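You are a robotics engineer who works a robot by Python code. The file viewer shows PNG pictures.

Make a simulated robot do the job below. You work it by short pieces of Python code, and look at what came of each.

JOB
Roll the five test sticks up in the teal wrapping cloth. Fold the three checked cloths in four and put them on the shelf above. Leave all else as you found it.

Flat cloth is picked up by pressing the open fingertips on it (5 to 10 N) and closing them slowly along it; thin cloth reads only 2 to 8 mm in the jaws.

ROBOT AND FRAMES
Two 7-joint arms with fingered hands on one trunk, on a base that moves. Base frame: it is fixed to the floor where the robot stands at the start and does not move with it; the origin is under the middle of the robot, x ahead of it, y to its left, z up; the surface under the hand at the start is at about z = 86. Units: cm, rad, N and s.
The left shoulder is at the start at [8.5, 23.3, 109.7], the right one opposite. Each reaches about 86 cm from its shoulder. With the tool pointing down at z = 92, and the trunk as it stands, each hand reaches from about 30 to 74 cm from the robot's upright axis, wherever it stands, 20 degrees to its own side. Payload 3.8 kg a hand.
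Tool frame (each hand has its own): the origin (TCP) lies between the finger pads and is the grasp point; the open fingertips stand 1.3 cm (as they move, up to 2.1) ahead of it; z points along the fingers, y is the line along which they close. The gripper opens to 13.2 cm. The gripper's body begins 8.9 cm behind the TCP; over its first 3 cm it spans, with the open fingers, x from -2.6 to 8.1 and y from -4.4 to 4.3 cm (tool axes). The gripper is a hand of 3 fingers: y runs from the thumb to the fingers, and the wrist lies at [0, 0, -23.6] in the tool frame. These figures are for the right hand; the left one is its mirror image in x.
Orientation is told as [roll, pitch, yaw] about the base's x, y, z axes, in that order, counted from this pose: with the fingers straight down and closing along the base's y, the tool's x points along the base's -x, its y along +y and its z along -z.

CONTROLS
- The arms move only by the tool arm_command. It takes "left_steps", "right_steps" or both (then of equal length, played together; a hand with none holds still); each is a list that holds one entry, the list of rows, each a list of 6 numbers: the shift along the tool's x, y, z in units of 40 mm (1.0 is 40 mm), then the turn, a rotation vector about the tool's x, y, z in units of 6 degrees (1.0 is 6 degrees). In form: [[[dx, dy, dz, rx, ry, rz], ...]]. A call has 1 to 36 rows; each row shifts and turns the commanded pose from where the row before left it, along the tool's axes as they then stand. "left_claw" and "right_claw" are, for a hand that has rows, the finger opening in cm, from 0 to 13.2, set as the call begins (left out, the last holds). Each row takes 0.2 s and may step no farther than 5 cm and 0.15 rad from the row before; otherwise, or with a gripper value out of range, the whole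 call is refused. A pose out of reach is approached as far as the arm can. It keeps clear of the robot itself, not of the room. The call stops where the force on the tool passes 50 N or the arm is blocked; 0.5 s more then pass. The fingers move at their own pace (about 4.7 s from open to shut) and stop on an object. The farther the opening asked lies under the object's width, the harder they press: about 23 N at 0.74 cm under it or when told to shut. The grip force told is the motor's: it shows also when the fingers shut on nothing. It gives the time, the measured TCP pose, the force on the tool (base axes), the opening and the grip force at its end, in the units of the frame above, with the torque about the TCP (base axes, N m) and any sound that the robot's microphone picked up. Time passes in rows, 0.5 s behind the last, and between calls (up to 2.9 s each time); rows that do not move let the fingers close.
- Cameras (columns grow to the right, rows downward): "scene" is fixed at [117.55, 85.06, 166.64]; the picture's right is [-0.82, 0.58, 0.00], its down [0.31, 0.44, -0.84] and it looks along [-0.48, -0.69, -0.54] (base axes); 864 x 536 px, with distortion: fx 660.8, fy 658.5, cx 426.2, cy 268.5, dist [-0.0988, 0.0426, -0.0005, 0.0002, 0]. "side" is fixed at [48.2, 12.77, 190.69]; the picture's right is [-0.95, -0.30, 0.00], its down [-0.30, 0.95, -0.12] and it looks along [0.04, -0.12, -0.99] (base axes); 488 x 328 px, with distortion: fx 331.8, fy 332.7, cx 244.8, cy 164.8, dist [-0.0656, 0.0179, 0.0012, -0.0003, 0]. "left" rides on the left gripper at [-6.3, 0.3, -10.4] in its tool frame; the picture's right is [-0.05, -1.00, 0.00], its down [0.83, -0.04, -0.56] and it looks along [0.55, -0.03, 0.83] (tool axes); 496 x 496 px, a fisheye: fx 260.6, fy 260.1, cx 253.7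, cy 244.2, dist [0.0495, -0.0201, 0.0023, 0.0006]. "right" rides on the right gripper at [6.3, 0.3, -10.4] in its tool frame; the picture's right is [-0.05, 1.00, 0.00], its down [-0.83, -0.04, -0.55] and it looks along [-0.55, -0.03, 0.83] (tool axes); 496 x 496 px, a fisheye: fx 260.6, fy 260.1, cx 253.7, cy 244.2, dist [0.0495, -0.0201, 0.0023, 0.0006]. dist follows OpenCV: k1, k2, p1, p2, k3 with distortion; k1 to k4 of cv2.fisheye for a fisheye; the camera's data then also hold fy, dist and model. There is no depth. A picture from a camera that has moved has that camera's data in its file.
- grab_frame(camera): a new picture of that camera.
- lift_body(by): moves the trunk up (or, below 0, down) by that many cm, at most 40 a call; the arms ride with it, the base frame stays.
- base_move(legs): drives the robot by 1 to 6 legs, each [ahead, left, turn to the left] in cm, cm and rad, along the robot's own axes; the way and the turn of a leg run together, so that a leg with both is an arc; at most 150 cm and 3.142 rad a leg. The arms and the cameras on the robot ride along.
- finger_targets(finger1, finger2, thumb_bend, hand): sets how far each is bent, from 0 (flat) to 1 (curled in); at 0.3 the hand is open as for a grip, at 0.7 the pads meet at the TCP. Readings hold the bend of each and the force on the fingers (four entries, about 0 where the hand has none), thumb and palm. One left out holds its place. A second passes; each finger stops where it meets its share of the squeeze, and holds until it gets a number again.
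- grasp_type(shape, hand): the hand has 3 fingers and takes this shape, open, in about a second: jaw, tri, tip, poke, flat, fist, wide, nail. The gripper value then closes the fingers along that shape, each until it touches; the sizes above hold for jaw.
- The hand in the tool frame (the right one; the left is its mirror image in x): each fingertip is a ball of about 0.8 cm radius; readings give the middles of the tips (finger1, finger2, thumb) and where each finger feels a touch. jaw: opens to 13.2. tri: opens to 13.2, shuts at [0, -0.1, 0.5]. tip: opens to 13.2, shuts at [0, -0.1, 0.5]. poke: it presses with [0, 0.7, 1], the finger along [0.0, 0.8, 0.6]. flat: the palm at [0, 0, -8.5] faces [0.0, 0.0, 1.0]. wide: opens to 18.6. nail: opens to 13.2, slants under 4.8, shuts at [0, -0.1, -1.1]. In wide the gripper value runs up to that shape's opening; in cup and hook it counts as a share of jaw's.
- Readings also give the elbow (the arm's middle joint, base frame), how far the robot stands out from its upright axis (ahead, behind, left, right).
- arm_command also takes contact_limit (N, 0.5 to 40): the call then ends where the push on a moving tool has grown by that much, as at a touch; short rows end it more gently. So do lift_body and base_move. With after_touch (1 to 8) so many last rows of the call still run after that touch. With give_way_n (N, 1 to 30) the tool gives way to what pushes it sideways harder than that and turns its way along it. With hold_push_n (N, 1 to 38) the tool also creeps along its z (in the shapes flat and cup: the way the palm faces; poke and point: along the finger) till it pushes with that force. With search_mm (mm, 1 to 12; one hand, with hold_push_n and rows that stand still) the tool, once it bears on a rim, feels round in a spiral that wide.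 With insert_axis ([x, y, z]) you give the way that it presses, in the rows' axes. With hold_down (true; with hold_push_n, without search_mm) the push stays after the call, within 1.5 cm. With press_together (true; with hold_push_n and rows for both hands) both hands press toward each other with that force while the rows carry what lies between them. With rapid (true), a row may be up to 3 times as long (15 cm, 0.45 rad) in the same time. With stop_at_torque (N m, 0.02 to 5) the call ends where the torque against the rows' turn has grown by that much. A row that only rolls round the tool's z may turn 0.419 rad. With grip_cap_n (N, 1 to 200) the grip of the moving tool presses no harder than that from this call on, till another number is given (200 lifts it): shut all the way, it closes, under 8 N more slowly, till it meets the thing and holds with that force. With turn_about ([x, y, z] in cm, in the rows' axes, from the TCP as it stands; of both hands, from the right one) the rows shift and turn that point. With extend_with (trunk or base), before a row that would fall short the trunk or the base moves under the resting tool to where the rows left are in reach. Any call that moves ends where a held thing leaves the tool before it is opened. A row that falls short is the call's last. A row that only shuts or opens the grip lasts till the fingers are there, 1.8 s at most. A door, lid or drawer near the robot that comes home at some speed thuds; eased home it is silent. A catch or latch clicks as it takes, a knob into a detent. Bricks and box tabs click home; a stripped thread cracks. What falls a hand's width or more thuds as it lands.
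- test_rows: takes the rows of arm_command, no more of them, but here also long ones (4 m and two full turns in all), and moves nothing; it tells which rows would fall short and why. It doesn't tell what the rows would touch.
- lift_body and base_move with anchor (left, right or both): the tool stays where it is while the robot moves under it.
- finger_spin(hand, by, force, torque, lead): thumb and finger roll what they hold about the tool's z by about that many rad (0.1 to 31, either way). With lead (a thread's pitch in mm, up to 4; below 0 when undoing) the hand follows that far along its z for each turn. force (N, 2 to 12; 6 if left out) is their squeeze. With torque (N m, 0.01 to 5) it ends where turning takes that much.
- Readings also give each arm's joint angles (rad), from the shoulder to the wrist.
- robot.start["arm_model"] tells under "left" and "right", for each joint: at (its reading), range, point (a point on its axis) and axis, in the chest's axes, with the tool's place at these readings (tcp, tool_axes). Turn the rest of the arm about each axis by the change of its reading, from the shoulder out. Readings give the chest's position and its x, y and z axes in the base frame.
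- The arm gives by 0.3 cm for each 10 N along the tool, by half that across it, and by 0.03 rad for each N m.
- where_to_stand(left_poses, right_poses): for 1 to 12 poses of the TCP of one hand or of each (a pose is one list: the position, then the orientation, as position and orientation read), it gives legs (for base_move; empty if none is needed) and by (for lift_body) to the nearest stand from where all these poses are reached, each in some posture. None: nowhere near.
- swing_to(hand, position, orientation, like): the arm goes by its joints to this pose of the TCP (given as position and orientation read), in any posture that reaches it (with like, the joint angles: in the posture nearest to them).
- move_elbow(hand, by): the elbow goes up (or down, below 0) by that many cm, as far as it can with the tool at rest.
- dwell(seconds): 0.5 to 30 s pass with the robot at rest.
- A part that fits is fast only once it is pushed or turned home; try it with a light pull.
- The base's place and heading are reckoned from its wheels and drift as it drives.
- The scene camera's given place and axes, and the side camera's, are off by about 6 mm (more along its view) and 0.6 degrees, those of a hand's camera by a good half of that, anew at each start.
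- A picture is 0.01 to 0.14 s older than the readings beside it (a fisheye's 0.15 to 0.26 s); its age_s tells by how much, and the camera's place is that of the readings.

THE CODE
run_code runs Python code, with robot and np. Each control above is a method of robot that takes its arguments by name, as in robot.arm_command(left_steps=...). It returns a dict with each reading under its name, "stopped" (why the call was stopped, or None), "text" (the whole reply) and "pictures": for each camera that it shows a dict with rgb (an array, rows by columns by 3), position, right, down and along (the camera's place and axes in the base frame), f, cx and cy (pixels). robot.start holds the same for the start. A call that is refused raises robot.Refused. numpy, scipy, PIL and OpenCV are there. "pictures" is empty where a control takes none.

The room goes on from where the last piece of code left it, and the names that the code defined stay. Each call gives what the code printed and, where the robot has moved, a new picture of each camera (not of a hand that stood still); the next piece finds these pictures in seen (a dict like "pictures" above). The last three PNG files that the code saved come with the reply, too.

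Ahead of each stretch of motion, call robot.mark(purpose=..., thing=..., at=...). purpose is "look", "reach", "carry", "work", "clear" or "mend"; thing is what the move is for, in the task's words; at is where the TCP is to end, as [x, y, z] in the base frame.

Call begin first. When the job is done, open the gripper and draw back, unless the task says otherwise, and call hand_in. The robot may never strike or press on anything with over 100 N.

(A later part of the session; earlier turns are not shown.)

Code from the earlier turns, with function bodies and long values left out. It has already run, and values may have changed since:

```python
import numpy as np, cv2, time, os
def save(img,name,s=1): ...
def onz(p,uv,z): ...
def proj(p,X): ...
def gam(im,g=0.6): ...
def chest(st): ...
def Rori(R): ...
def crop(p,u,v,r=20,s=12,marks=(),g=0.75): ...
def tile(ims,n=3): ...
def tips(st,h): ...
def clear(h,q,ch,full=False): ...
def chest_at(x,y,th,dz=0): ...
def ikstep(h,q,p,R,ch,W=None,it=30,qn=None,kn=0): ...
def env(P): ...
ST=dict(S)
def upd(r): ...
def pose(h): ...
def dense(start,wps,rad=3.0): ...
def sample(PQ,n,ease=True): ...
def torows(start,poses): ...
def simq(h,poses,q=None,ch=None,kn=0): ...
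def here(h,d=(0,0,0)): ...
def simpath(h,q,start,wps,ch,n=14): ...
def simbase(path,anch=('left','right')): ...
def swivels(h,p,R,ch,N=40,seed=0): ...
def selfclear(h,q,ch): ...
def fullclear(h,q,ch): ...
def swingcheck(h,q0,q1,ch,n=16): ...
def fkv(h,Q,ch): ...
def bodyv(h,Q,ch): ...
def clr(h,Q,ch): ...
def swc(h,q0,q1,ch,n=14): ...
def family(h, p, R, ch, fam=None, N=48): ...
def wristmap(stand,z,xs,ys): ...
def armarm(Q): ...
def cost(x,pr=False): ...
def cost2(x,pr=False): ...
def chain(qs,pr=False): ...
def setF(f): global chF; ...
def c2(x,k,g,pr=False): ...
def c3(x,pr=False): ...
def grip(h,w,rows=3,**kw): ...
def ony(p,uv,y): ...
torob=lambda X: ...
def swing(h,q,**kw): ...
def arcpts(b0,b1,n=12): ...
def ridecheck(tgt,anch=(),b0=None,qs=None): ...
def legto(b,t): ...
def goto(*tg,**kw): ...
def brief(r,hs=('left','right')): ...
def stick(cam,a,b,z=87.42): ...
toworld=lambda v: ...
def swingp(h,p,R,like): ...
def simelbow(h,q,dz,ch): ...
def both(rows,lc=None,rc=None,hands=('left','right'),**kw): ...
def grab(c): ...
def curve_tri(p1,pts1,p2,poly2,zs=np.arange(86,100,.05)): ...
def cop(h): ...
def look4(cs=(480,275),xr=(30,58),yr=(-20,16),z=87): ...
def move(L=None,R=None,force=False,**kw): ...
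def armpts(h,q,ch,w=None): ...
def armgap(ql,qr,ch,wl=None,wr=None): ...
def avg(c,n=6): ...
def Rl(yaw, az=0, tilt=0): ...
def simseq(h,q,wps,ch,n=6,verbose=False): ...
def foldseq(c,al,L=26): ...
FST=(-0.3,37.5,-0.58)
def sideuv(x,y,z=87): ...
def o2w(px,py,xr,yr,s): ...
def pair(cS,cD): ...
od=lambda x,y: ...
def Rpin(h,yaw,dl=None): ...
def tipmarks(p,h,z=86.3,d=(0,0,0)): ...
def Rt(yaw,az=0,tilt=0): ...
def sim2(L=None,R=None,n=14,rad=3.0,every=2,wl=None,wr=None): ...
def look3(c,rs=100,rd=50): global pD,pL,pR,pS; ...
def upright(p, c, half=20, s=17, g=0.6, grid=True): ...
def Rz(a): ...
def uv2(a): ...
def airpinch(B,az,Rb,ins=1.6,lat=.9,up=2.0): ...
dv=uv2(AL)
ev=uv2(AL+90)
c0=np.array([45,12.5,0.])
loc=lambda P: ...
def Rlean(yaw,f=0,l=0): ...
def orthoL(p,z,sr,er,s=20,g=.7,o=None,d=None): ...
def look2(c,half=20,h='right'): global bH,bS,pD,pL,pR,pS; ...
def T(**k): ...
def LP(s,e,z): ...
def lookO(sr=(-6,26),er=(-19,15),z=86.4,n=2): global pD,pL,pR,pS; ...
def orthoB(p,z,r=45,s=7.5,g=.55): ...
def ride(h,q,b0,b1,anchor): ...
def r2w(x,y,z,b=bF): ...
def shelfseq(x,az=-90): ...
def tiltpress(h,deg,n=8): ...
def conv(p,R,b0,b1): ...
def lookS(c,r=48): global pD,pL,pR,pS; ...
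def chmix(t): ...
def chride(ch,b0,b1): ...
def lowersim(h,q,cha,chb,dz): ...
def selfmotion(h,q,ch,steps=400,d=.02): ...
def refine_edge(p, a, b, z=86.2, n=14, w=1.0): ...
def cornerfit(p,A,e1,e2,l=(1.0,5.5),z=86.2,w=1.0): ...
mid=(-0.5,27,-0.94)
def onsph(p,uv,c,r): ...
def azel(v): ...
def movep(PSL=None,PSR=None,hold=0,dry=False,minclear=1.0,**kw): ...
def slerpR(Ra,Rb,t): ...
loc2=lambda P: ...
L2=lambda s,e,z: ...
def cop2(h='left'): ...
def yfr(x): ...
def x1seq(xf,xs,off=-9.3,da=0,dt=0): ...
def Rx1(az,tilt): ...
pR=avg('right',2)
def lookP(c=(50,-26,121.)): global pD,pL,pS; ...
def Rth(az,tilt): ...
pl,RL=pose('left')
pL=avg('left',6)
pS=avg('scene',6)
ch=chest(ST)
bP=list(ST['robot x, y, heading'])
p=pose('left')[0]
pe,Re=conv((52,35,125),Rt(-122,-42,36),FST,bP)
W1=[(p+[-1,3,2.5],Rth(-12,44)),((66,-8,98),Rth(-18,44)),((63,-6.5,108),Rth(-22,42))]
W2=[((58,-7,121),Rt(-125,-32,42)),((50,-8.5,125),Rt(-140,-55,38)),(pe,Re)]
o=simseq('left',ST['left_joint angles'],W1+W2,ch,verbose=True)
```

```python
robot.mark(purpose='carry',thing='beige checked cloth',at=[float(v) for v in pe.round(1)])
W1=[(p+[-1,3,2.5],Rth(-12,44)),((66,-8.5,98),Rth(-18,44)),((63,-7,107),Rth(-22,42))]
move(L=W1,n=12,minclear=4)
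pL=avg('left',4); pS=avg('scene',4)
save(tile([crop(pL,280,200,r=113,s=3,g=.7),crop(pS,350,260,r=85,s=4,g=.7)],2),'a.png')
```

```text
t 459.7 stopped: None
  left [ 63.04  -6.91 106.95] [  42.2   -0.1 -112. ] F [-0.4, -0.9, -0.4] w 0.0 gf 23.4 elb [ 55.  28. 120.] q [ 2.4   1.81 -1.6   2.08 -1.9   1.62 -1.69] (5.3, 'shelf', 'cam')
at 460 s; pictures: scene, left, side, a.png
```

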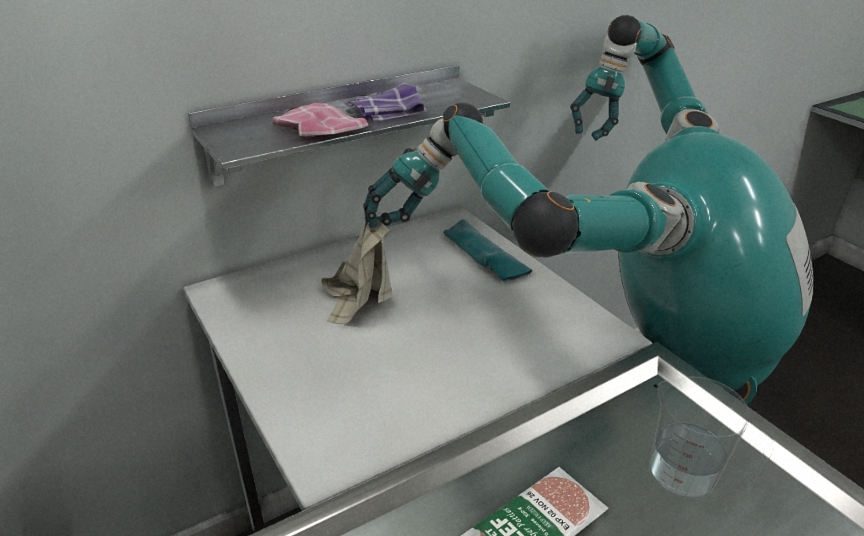

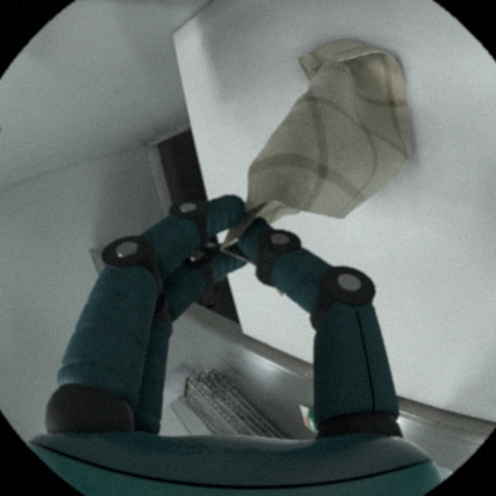

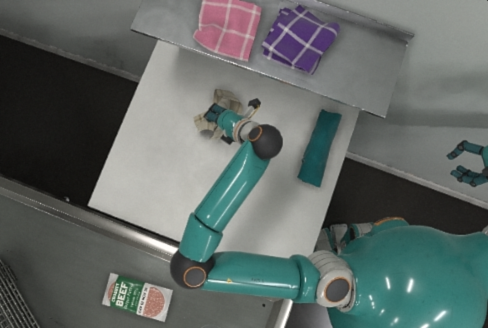

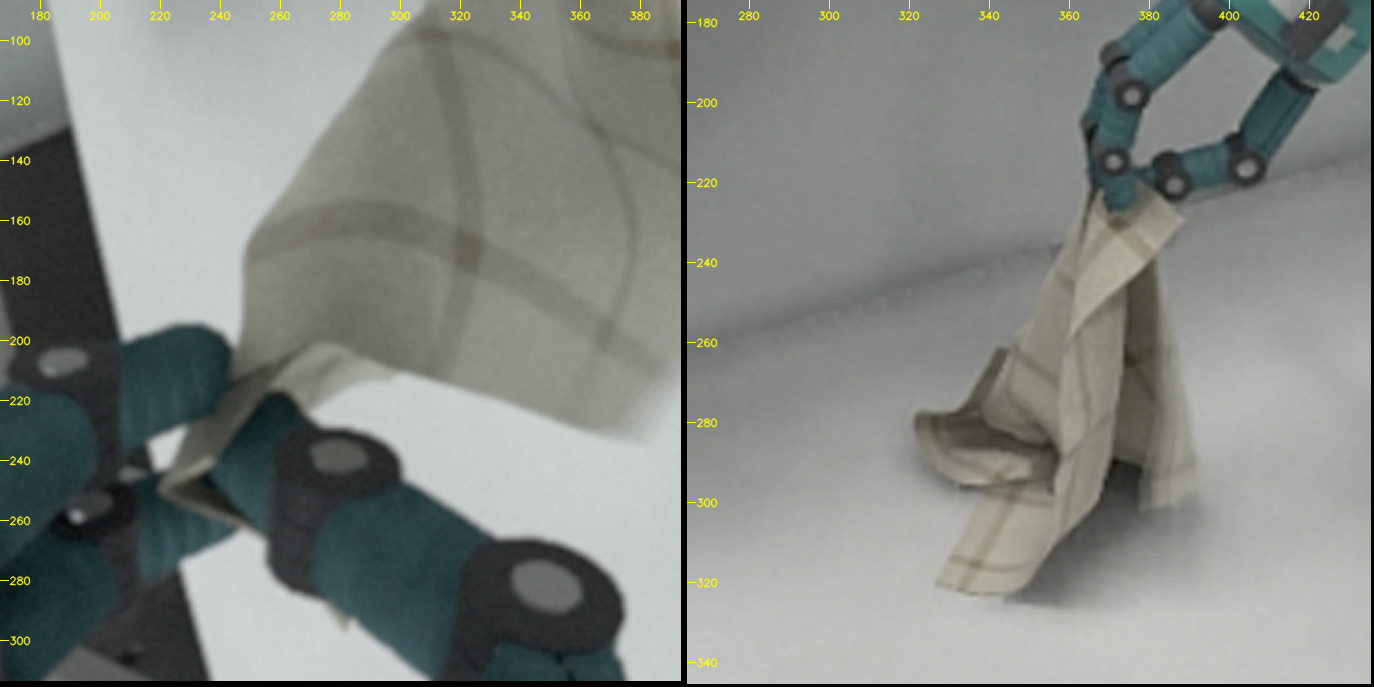

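```python
W2=[((58,-7,121),Rt(-125,-32,42)),((50,-8.5,125),Rt(-140,-55,38)),(pe,Re)]
o=simseq('left',ST['left_joint angles'],W2,chest(ST),verbose=True)
move(L=W2,n=14,minclear=4,hold=2)
pL=avg('left',4); pS=avg('scene',4); pD=avg('side',3)
p=pose('left')[0]; iS,bS=upright(pS,(p[0],p[1],108),20,17)
save(tile([crop(pL,280,200,r=113,s=3,g=.7),iS],2),'a.png')
```

```text
l [ 58  -7 121] ((5.0, 'shelf', 'cam'), 0.0, np.float64(0.15)) [ 2.64  1.7  -1.42  1.9  -1.7   1.86 -2.02] [ 54.  25. 123.]
   l [ 50.   -8.5 125. ] ((12.2, 'shelf', 'cam'), 0.0, np.float64(0.15)) [ 2.72  1.63 -1.32  1.84 -1.45  1.83 -2.12] [ 53.  24. 125.]
   l [ 44.   -8.9 125. ] ((15.8, 'shelf', 'cam'), 0.0, np.float64(0.2)) [ 2.72  1.61 -1.28  1.87 -1.27  1.75 -2.2 ] [ 53.  24. 126.]
t 464.5 stopped: None
  left [ 43.94  -8.87 125.05] [  35.4   -6.2 -155.1] F [-0.5, -0.9, 0.3] w 0.0 gf 23.4 elb [ 53.  24. 126.] q [ 2.68  1.61 -1.22  1.87 -1.27  1.76 -2.2 ] (16.4, 'shelf', 'hand')
at 465 s; pictures: scene, left, side, a.png
```

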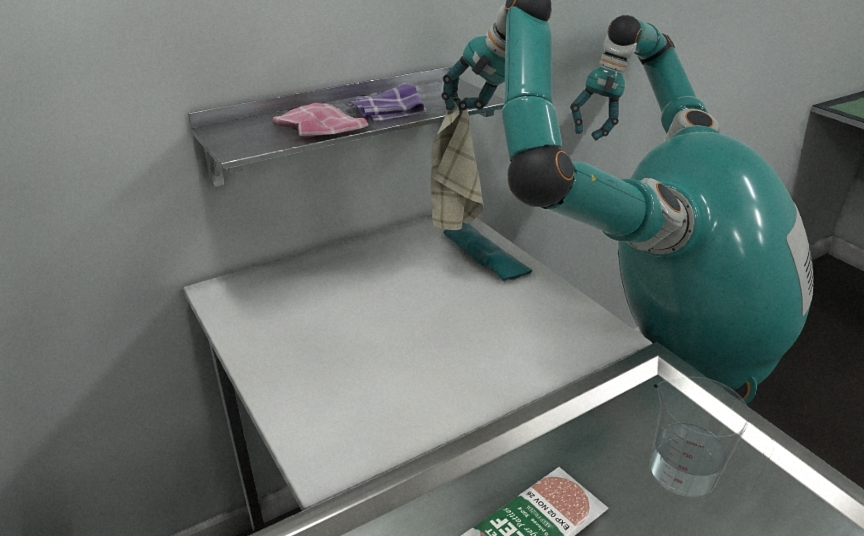

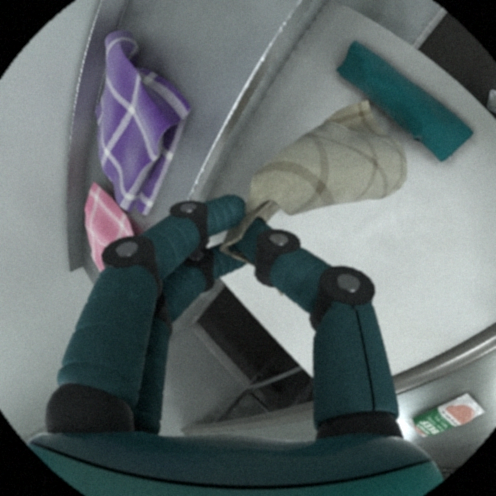

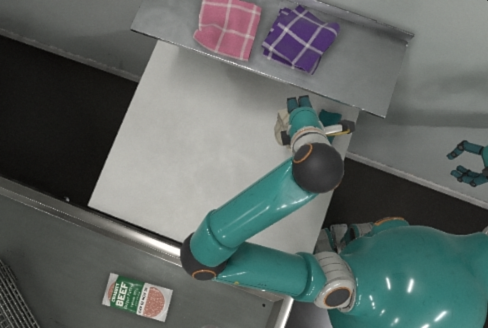

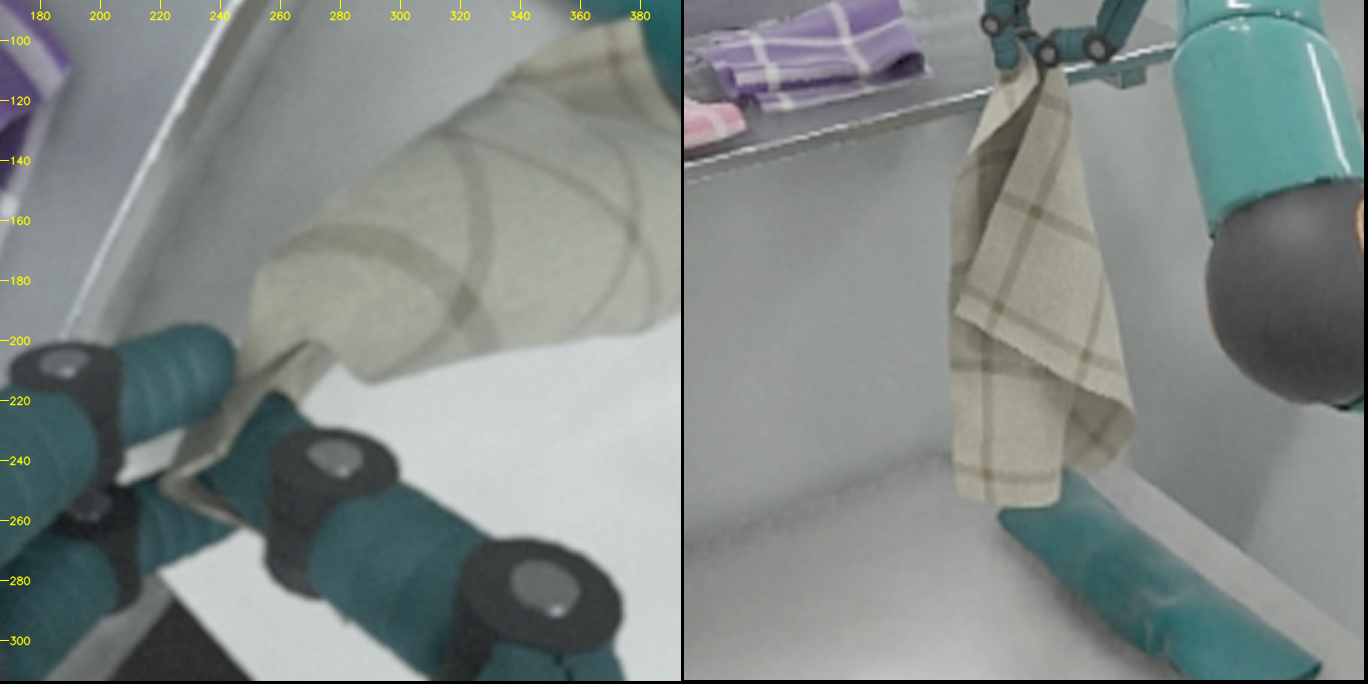

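```python
robot.mark(purpose='carry',thing='beige checked cloth',at=[52,35,125])
goto(mid,FST)
bF2=list(ST['robot x, y, heading'])
pL=avg('left',4)
```

```text
base [-0.23  37.9   -0.587] chest [2.71, 35.71, 108.29]
t 467.4 stopped: None
  left [ 52.14  35.11 124.99] [  35.5   -5.9 -124.4] F [-0.2, -1.1, 0.0] w 0.0 gf 22.7 elb [ 43.  68. 126.] q [ 2.68  1.61 -1.22  1.87 -1.28  1.76 -2.2 ] (14.0, 'beak', 'upper')
  right [ 16.81   8.61 108.94] [-13.5  -9.6  80.9] F [0.3, -0.2, 0.0] w 2.47 gf 0.0 elb [ -7. -16. 122.] q [ 2.22  1.51 -0.82  2.37 -0.88  1.59  1.13] (11.9, 'wall', 'upper')
at 467 s; pictures: scene, right, left, side
```

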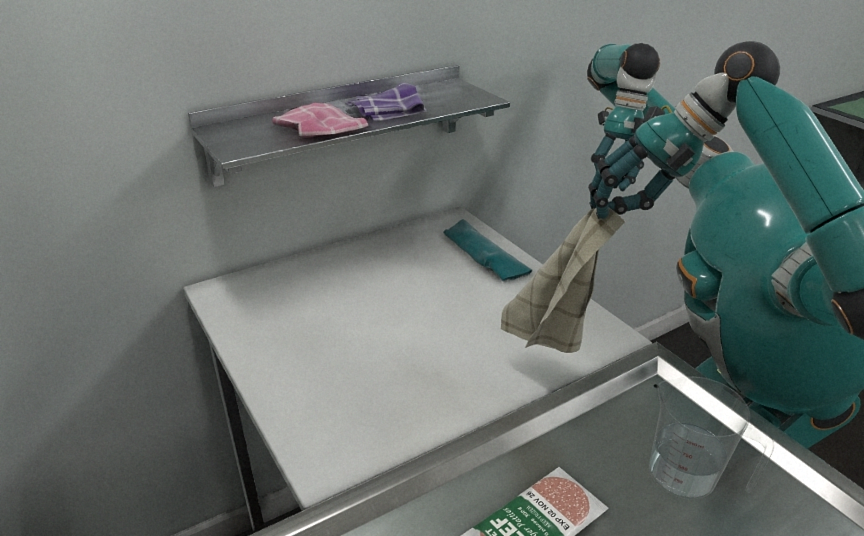

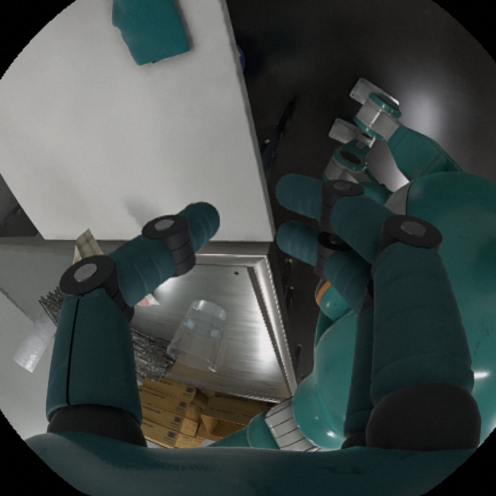

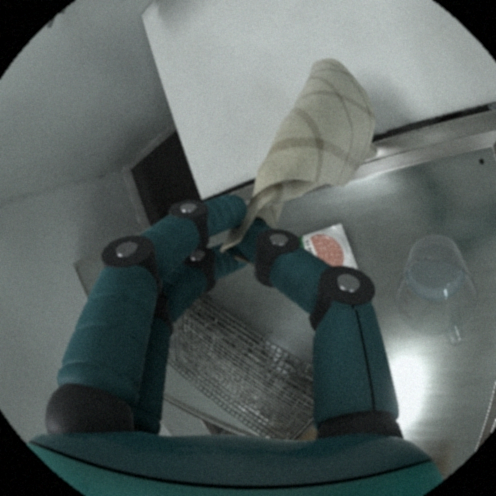

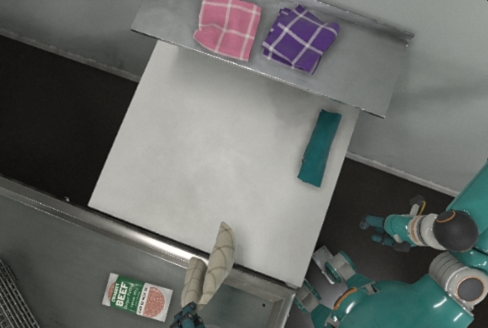

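```python
pL=avg('left',6); pS=avg('scene',6); pD=avg('side',4); p=pose('left')[0]
iS,bS=upright(pS,(p[0],p[1],110),18,25,g=.8)
save(tile([iS,crop(pL,300,200,r=113,s=4,g=.8),crop(pD,*proj(pD,(p-[0,0,12])[None])[0],r=34,s=10,g=.9),crop(pS,*proj(pS,(p-[0,0,3])[None])[0],r=34,s=10,g=.8)],2),'a.png')
```

```text
at 470 s; pictures: a.png
```

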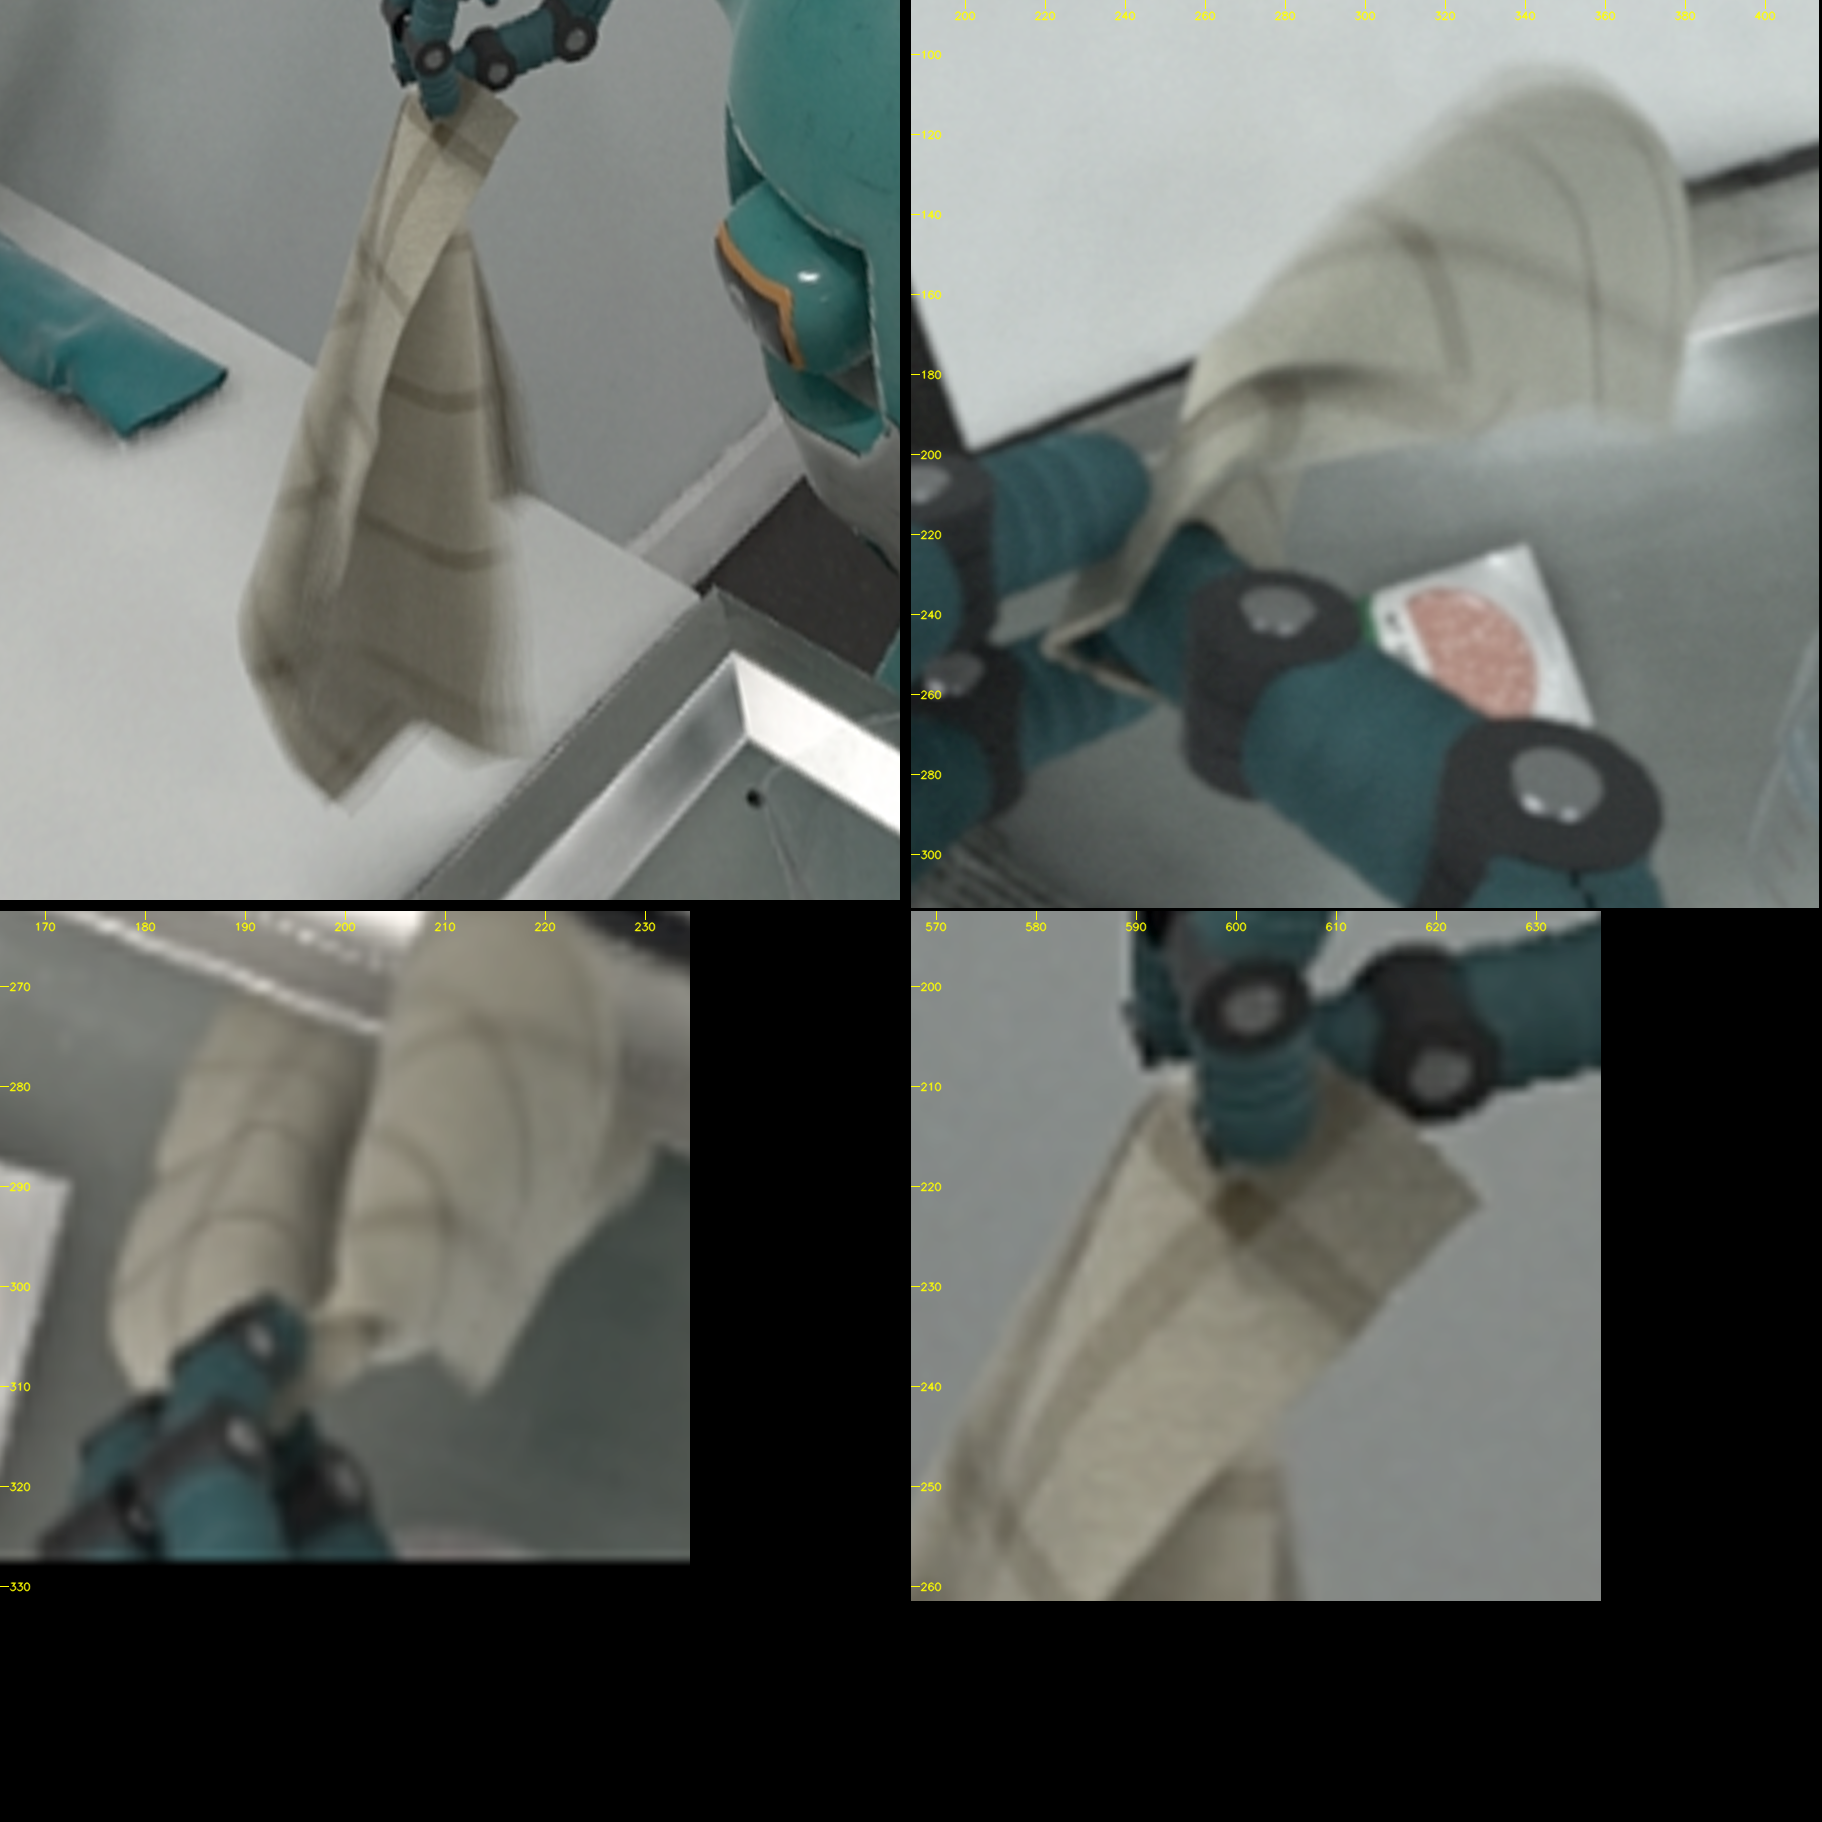

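```python
import inspect
look3((52,35,110),rd=68)
Image_=None
save(tile([gam(pS['rgb'],.7),gam(cv2.resize(pD['rgb'],None,fx=1.63,fy=1.63),.7)],2),'b.png')
print(pose('left')[0],pose('right')[0],c0,dv,ev)
```

```text
[ 52.14  35.11 124.99] [ 16.81   8.61 108.94] [45.  12.5  0. ] [ 0.927 -0.375  0.   ] [0.375 0.927 0.   ]
at 473 s; pictures: a.png, b.png
```

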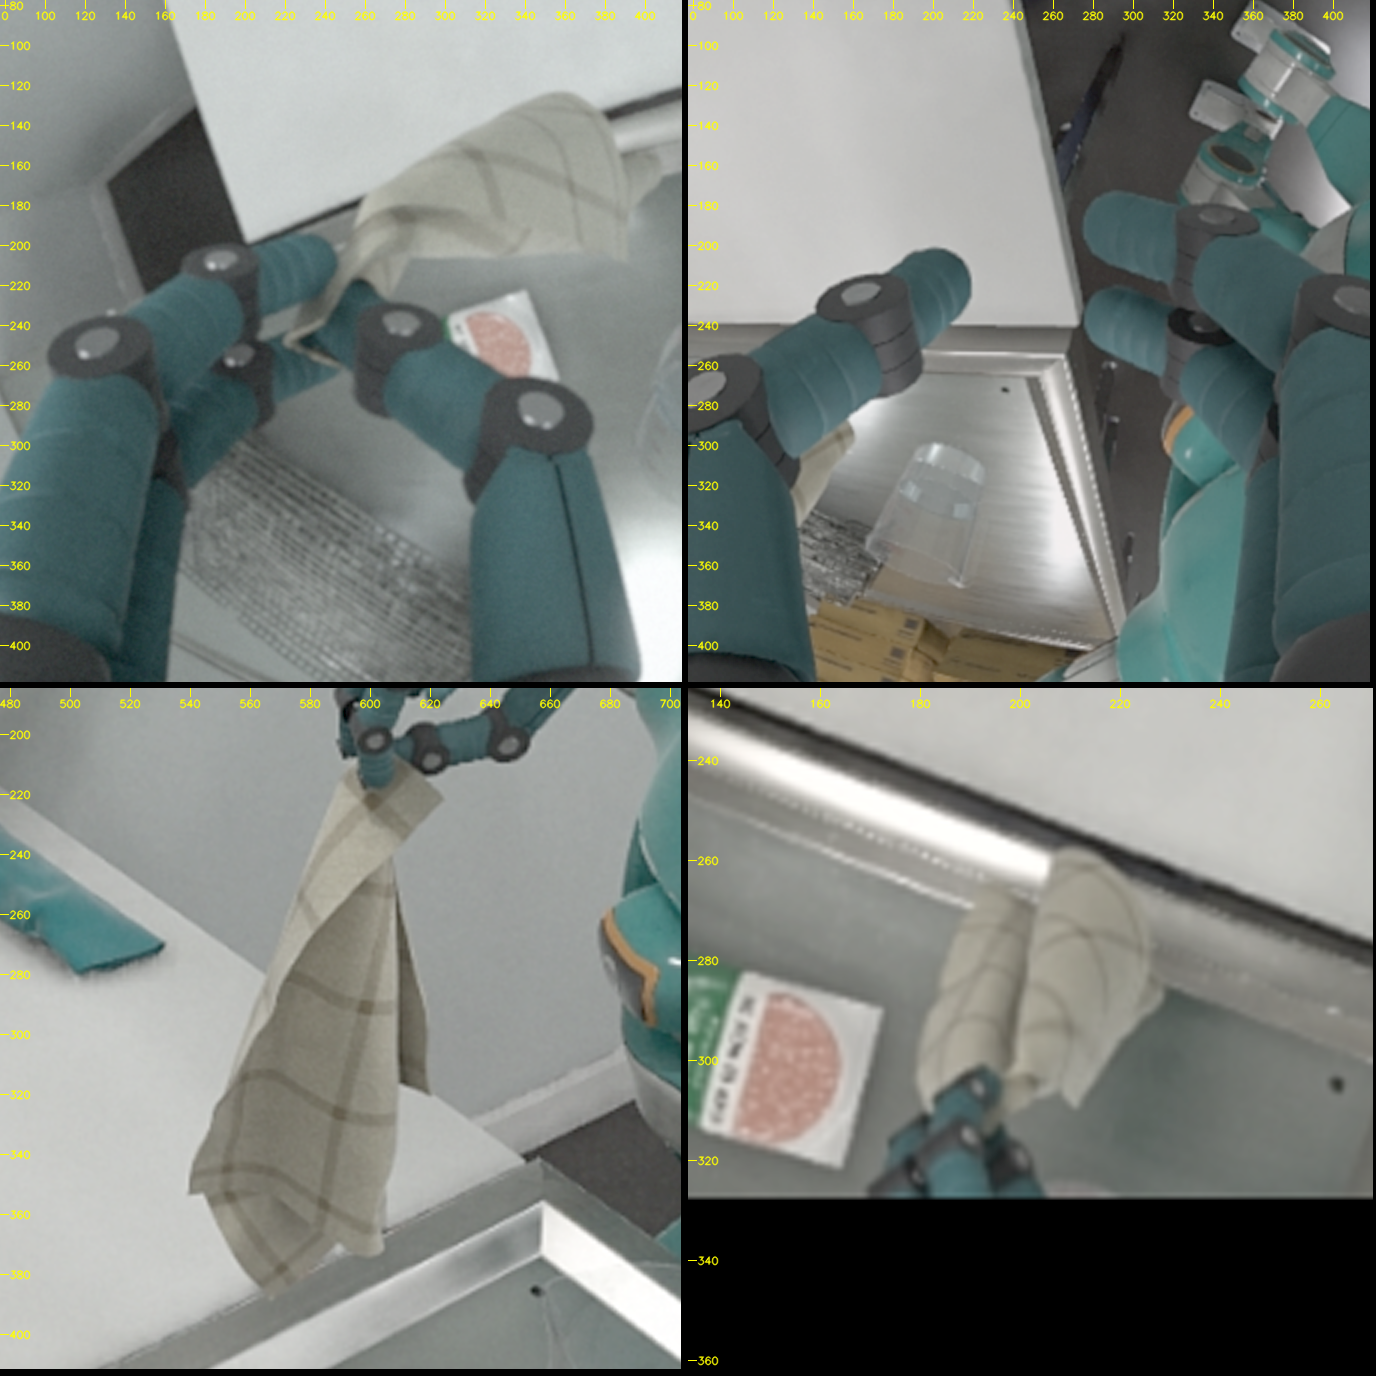

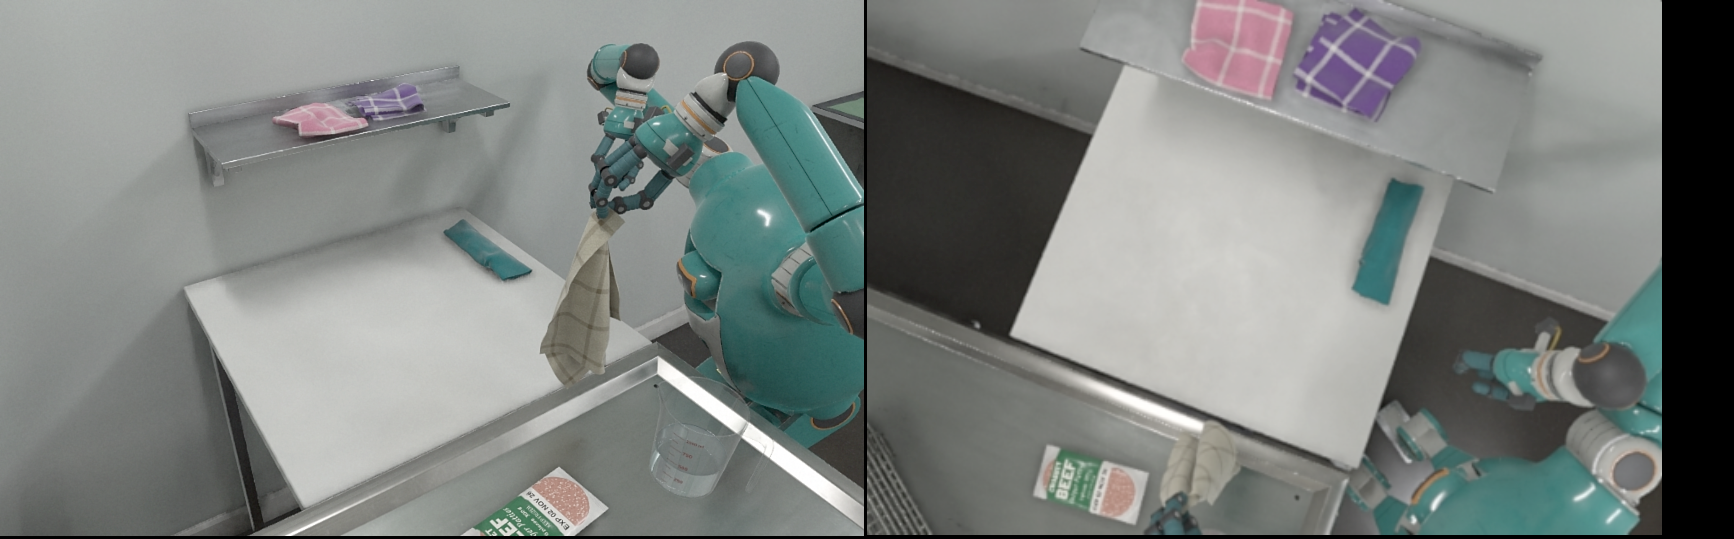

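```python
pS=avg('scene',4); pD=avg('side',4); pL=avg('left',4)
save(tile([crop(pS,590,295,r=100,s=4,g=.6),crop(pD,207,288,r=36,s=11,g=.8),crop(pL,325,190,r=100,s=4,g=.7),crop(pR,140,310,r=50,s=8,g=.7)],2),'a.png')
print(T(S=(620,319),D=(211,309),L=(392,207)))
print(T(S=(620,319),D=(211,309)))
print(T(S=(620,319),D=(229,286)))
print(T(S=(540,352),D=(180,300)))
print(T(S=(567,387),L=(410,160)))
```

```text
(array([ 48.65,  38.81, 106.84]), [0.21, 0.42, 0.57])
(array([ 49.  ,  38.7 , 107.06]), [0.08, 0.08])
(array([ 45.32,  34.39, 102.73]), [1.64, 1.64])
(array([ 59.36,  37.41, 104.92]), [3.01, 3.01])
(array([47.47, 33.73, 88.05]), [2.8, 2.8])
at 474 s; pictures: a.png
```

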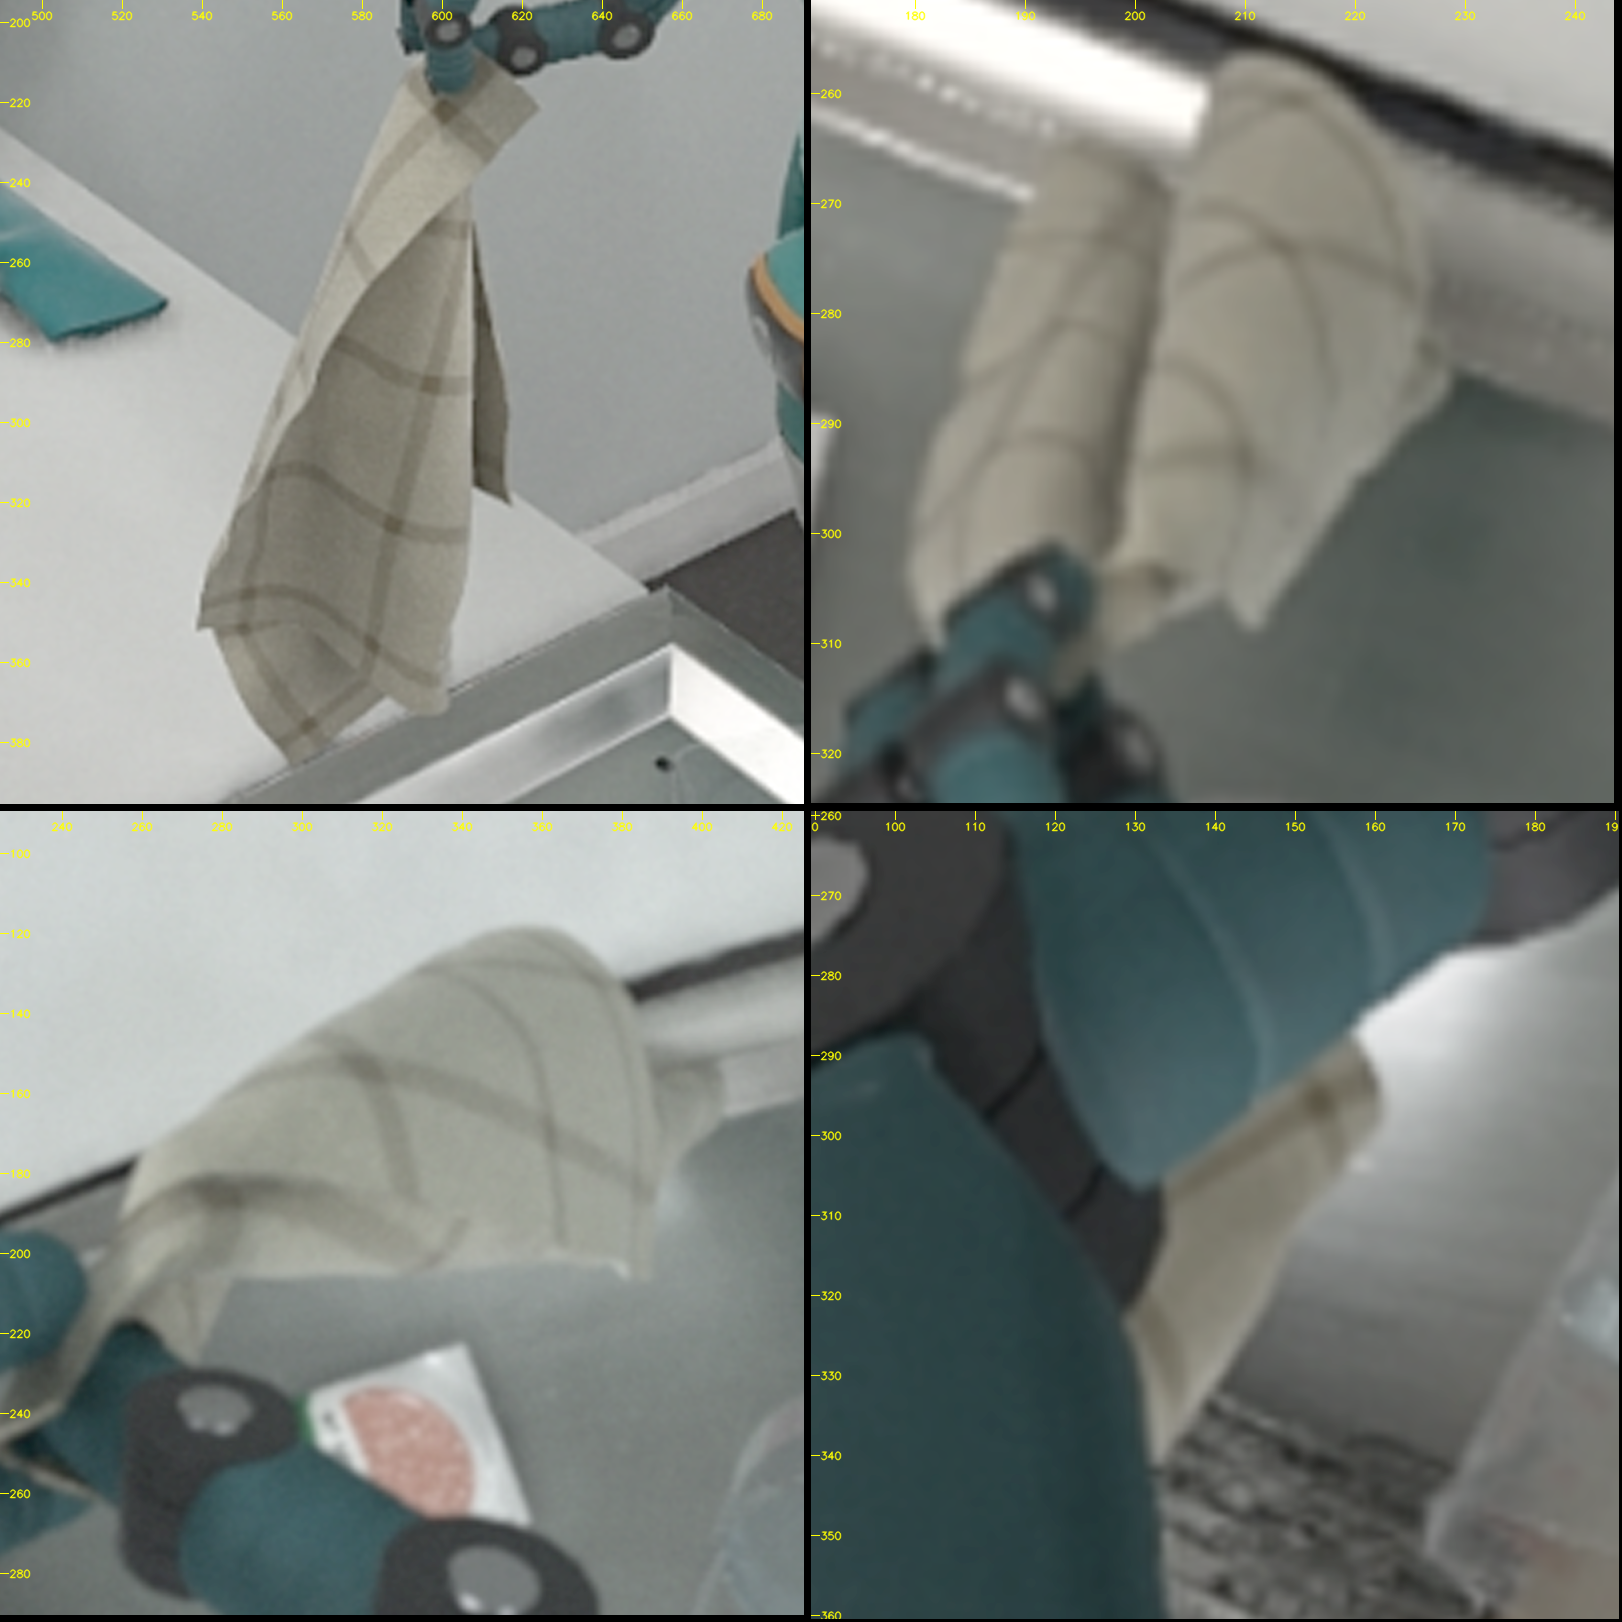

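```python
B=T(S=(617,320),D=(211,309),L=(387,207)); print('B',B)
print('A',T(S=(624,221),L=(226,250)))
print('C',T(S=(562,386),D=(207,268)),onz(pS,(562,386),95) if 0 else '')
pt,Rl_=pose('left'); print(pt,Rl_.round(2)); print(tips('left'))
save(tile([crop(pL,265,228,r=55,s=7,g=.6),crop(pS,603,225,r=32,s=12,g=.6)],2),'a.png')
for z in(92,94,96,98,100,102): print(z,onz(pS,(562,386),z).round(1),onz(pS,(539,352),z).round(1))
```

```text
B (array([ 48.96,  38.71, 106.77]), [0.34, 0.1, 0.39])
A (array([ 52.53,  36.89, 124.7 ]), [1.53, 1.53])
C (array([53.45, 33.08, 91.79]), [0.6, 0.6]) 
[ 52.14  35.11 124.99] [[ 0.56  0.71  0.43]
 [ 0.82 -0.41 -0.4 ]
 [-0.1   0.58 -0.81]]
Traceback (most recent call last):
  File "code261", line 4, in <module>
    pt,Rl_=pose('left'); print(pt,Rl_.round(2)); print(tips('left'))
                                                       ~~~~^^^^^^^^
TypeError: tips() missing 1 required positional argument: 'h'
at 474 s; pictures: none, as the robot has not moved
```

```python
save(tile([crop(pL,265,228,r=55,s=7,g=.6),crop(pS,603,225,r=32,s=12,g=.6)],2),'a.png')
for z in(92,94,96,98,100,102): print(z,onz(pS,(562,386),z).round(1),onz(pS,(539,352),z).round(1))
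print(tips(ST,'left'))
```

```text
92 [53.2 33.6 92. ] [50.4 25.2 92. ]
94 [54.9 35.  94. ] [52.2 26.8 94. ]
96 [56.6 36.4 96. ] [54.  28.4 96. ]
98 [58.4 37.8 98. ] [55.8 30.  98. ]
100 [ 60.1  39.2 100. ] [ 57.6  31.7 100. ]
102 [ 61.8  40.5 102. ] [ 59.4  33.3 102. ]
[[ 52.139  33.555 124.924]
 [ 53.103  35.822 124.562]
 [ 52.121  35.051 124.416]]
at 474 s; pictures: a.png
```

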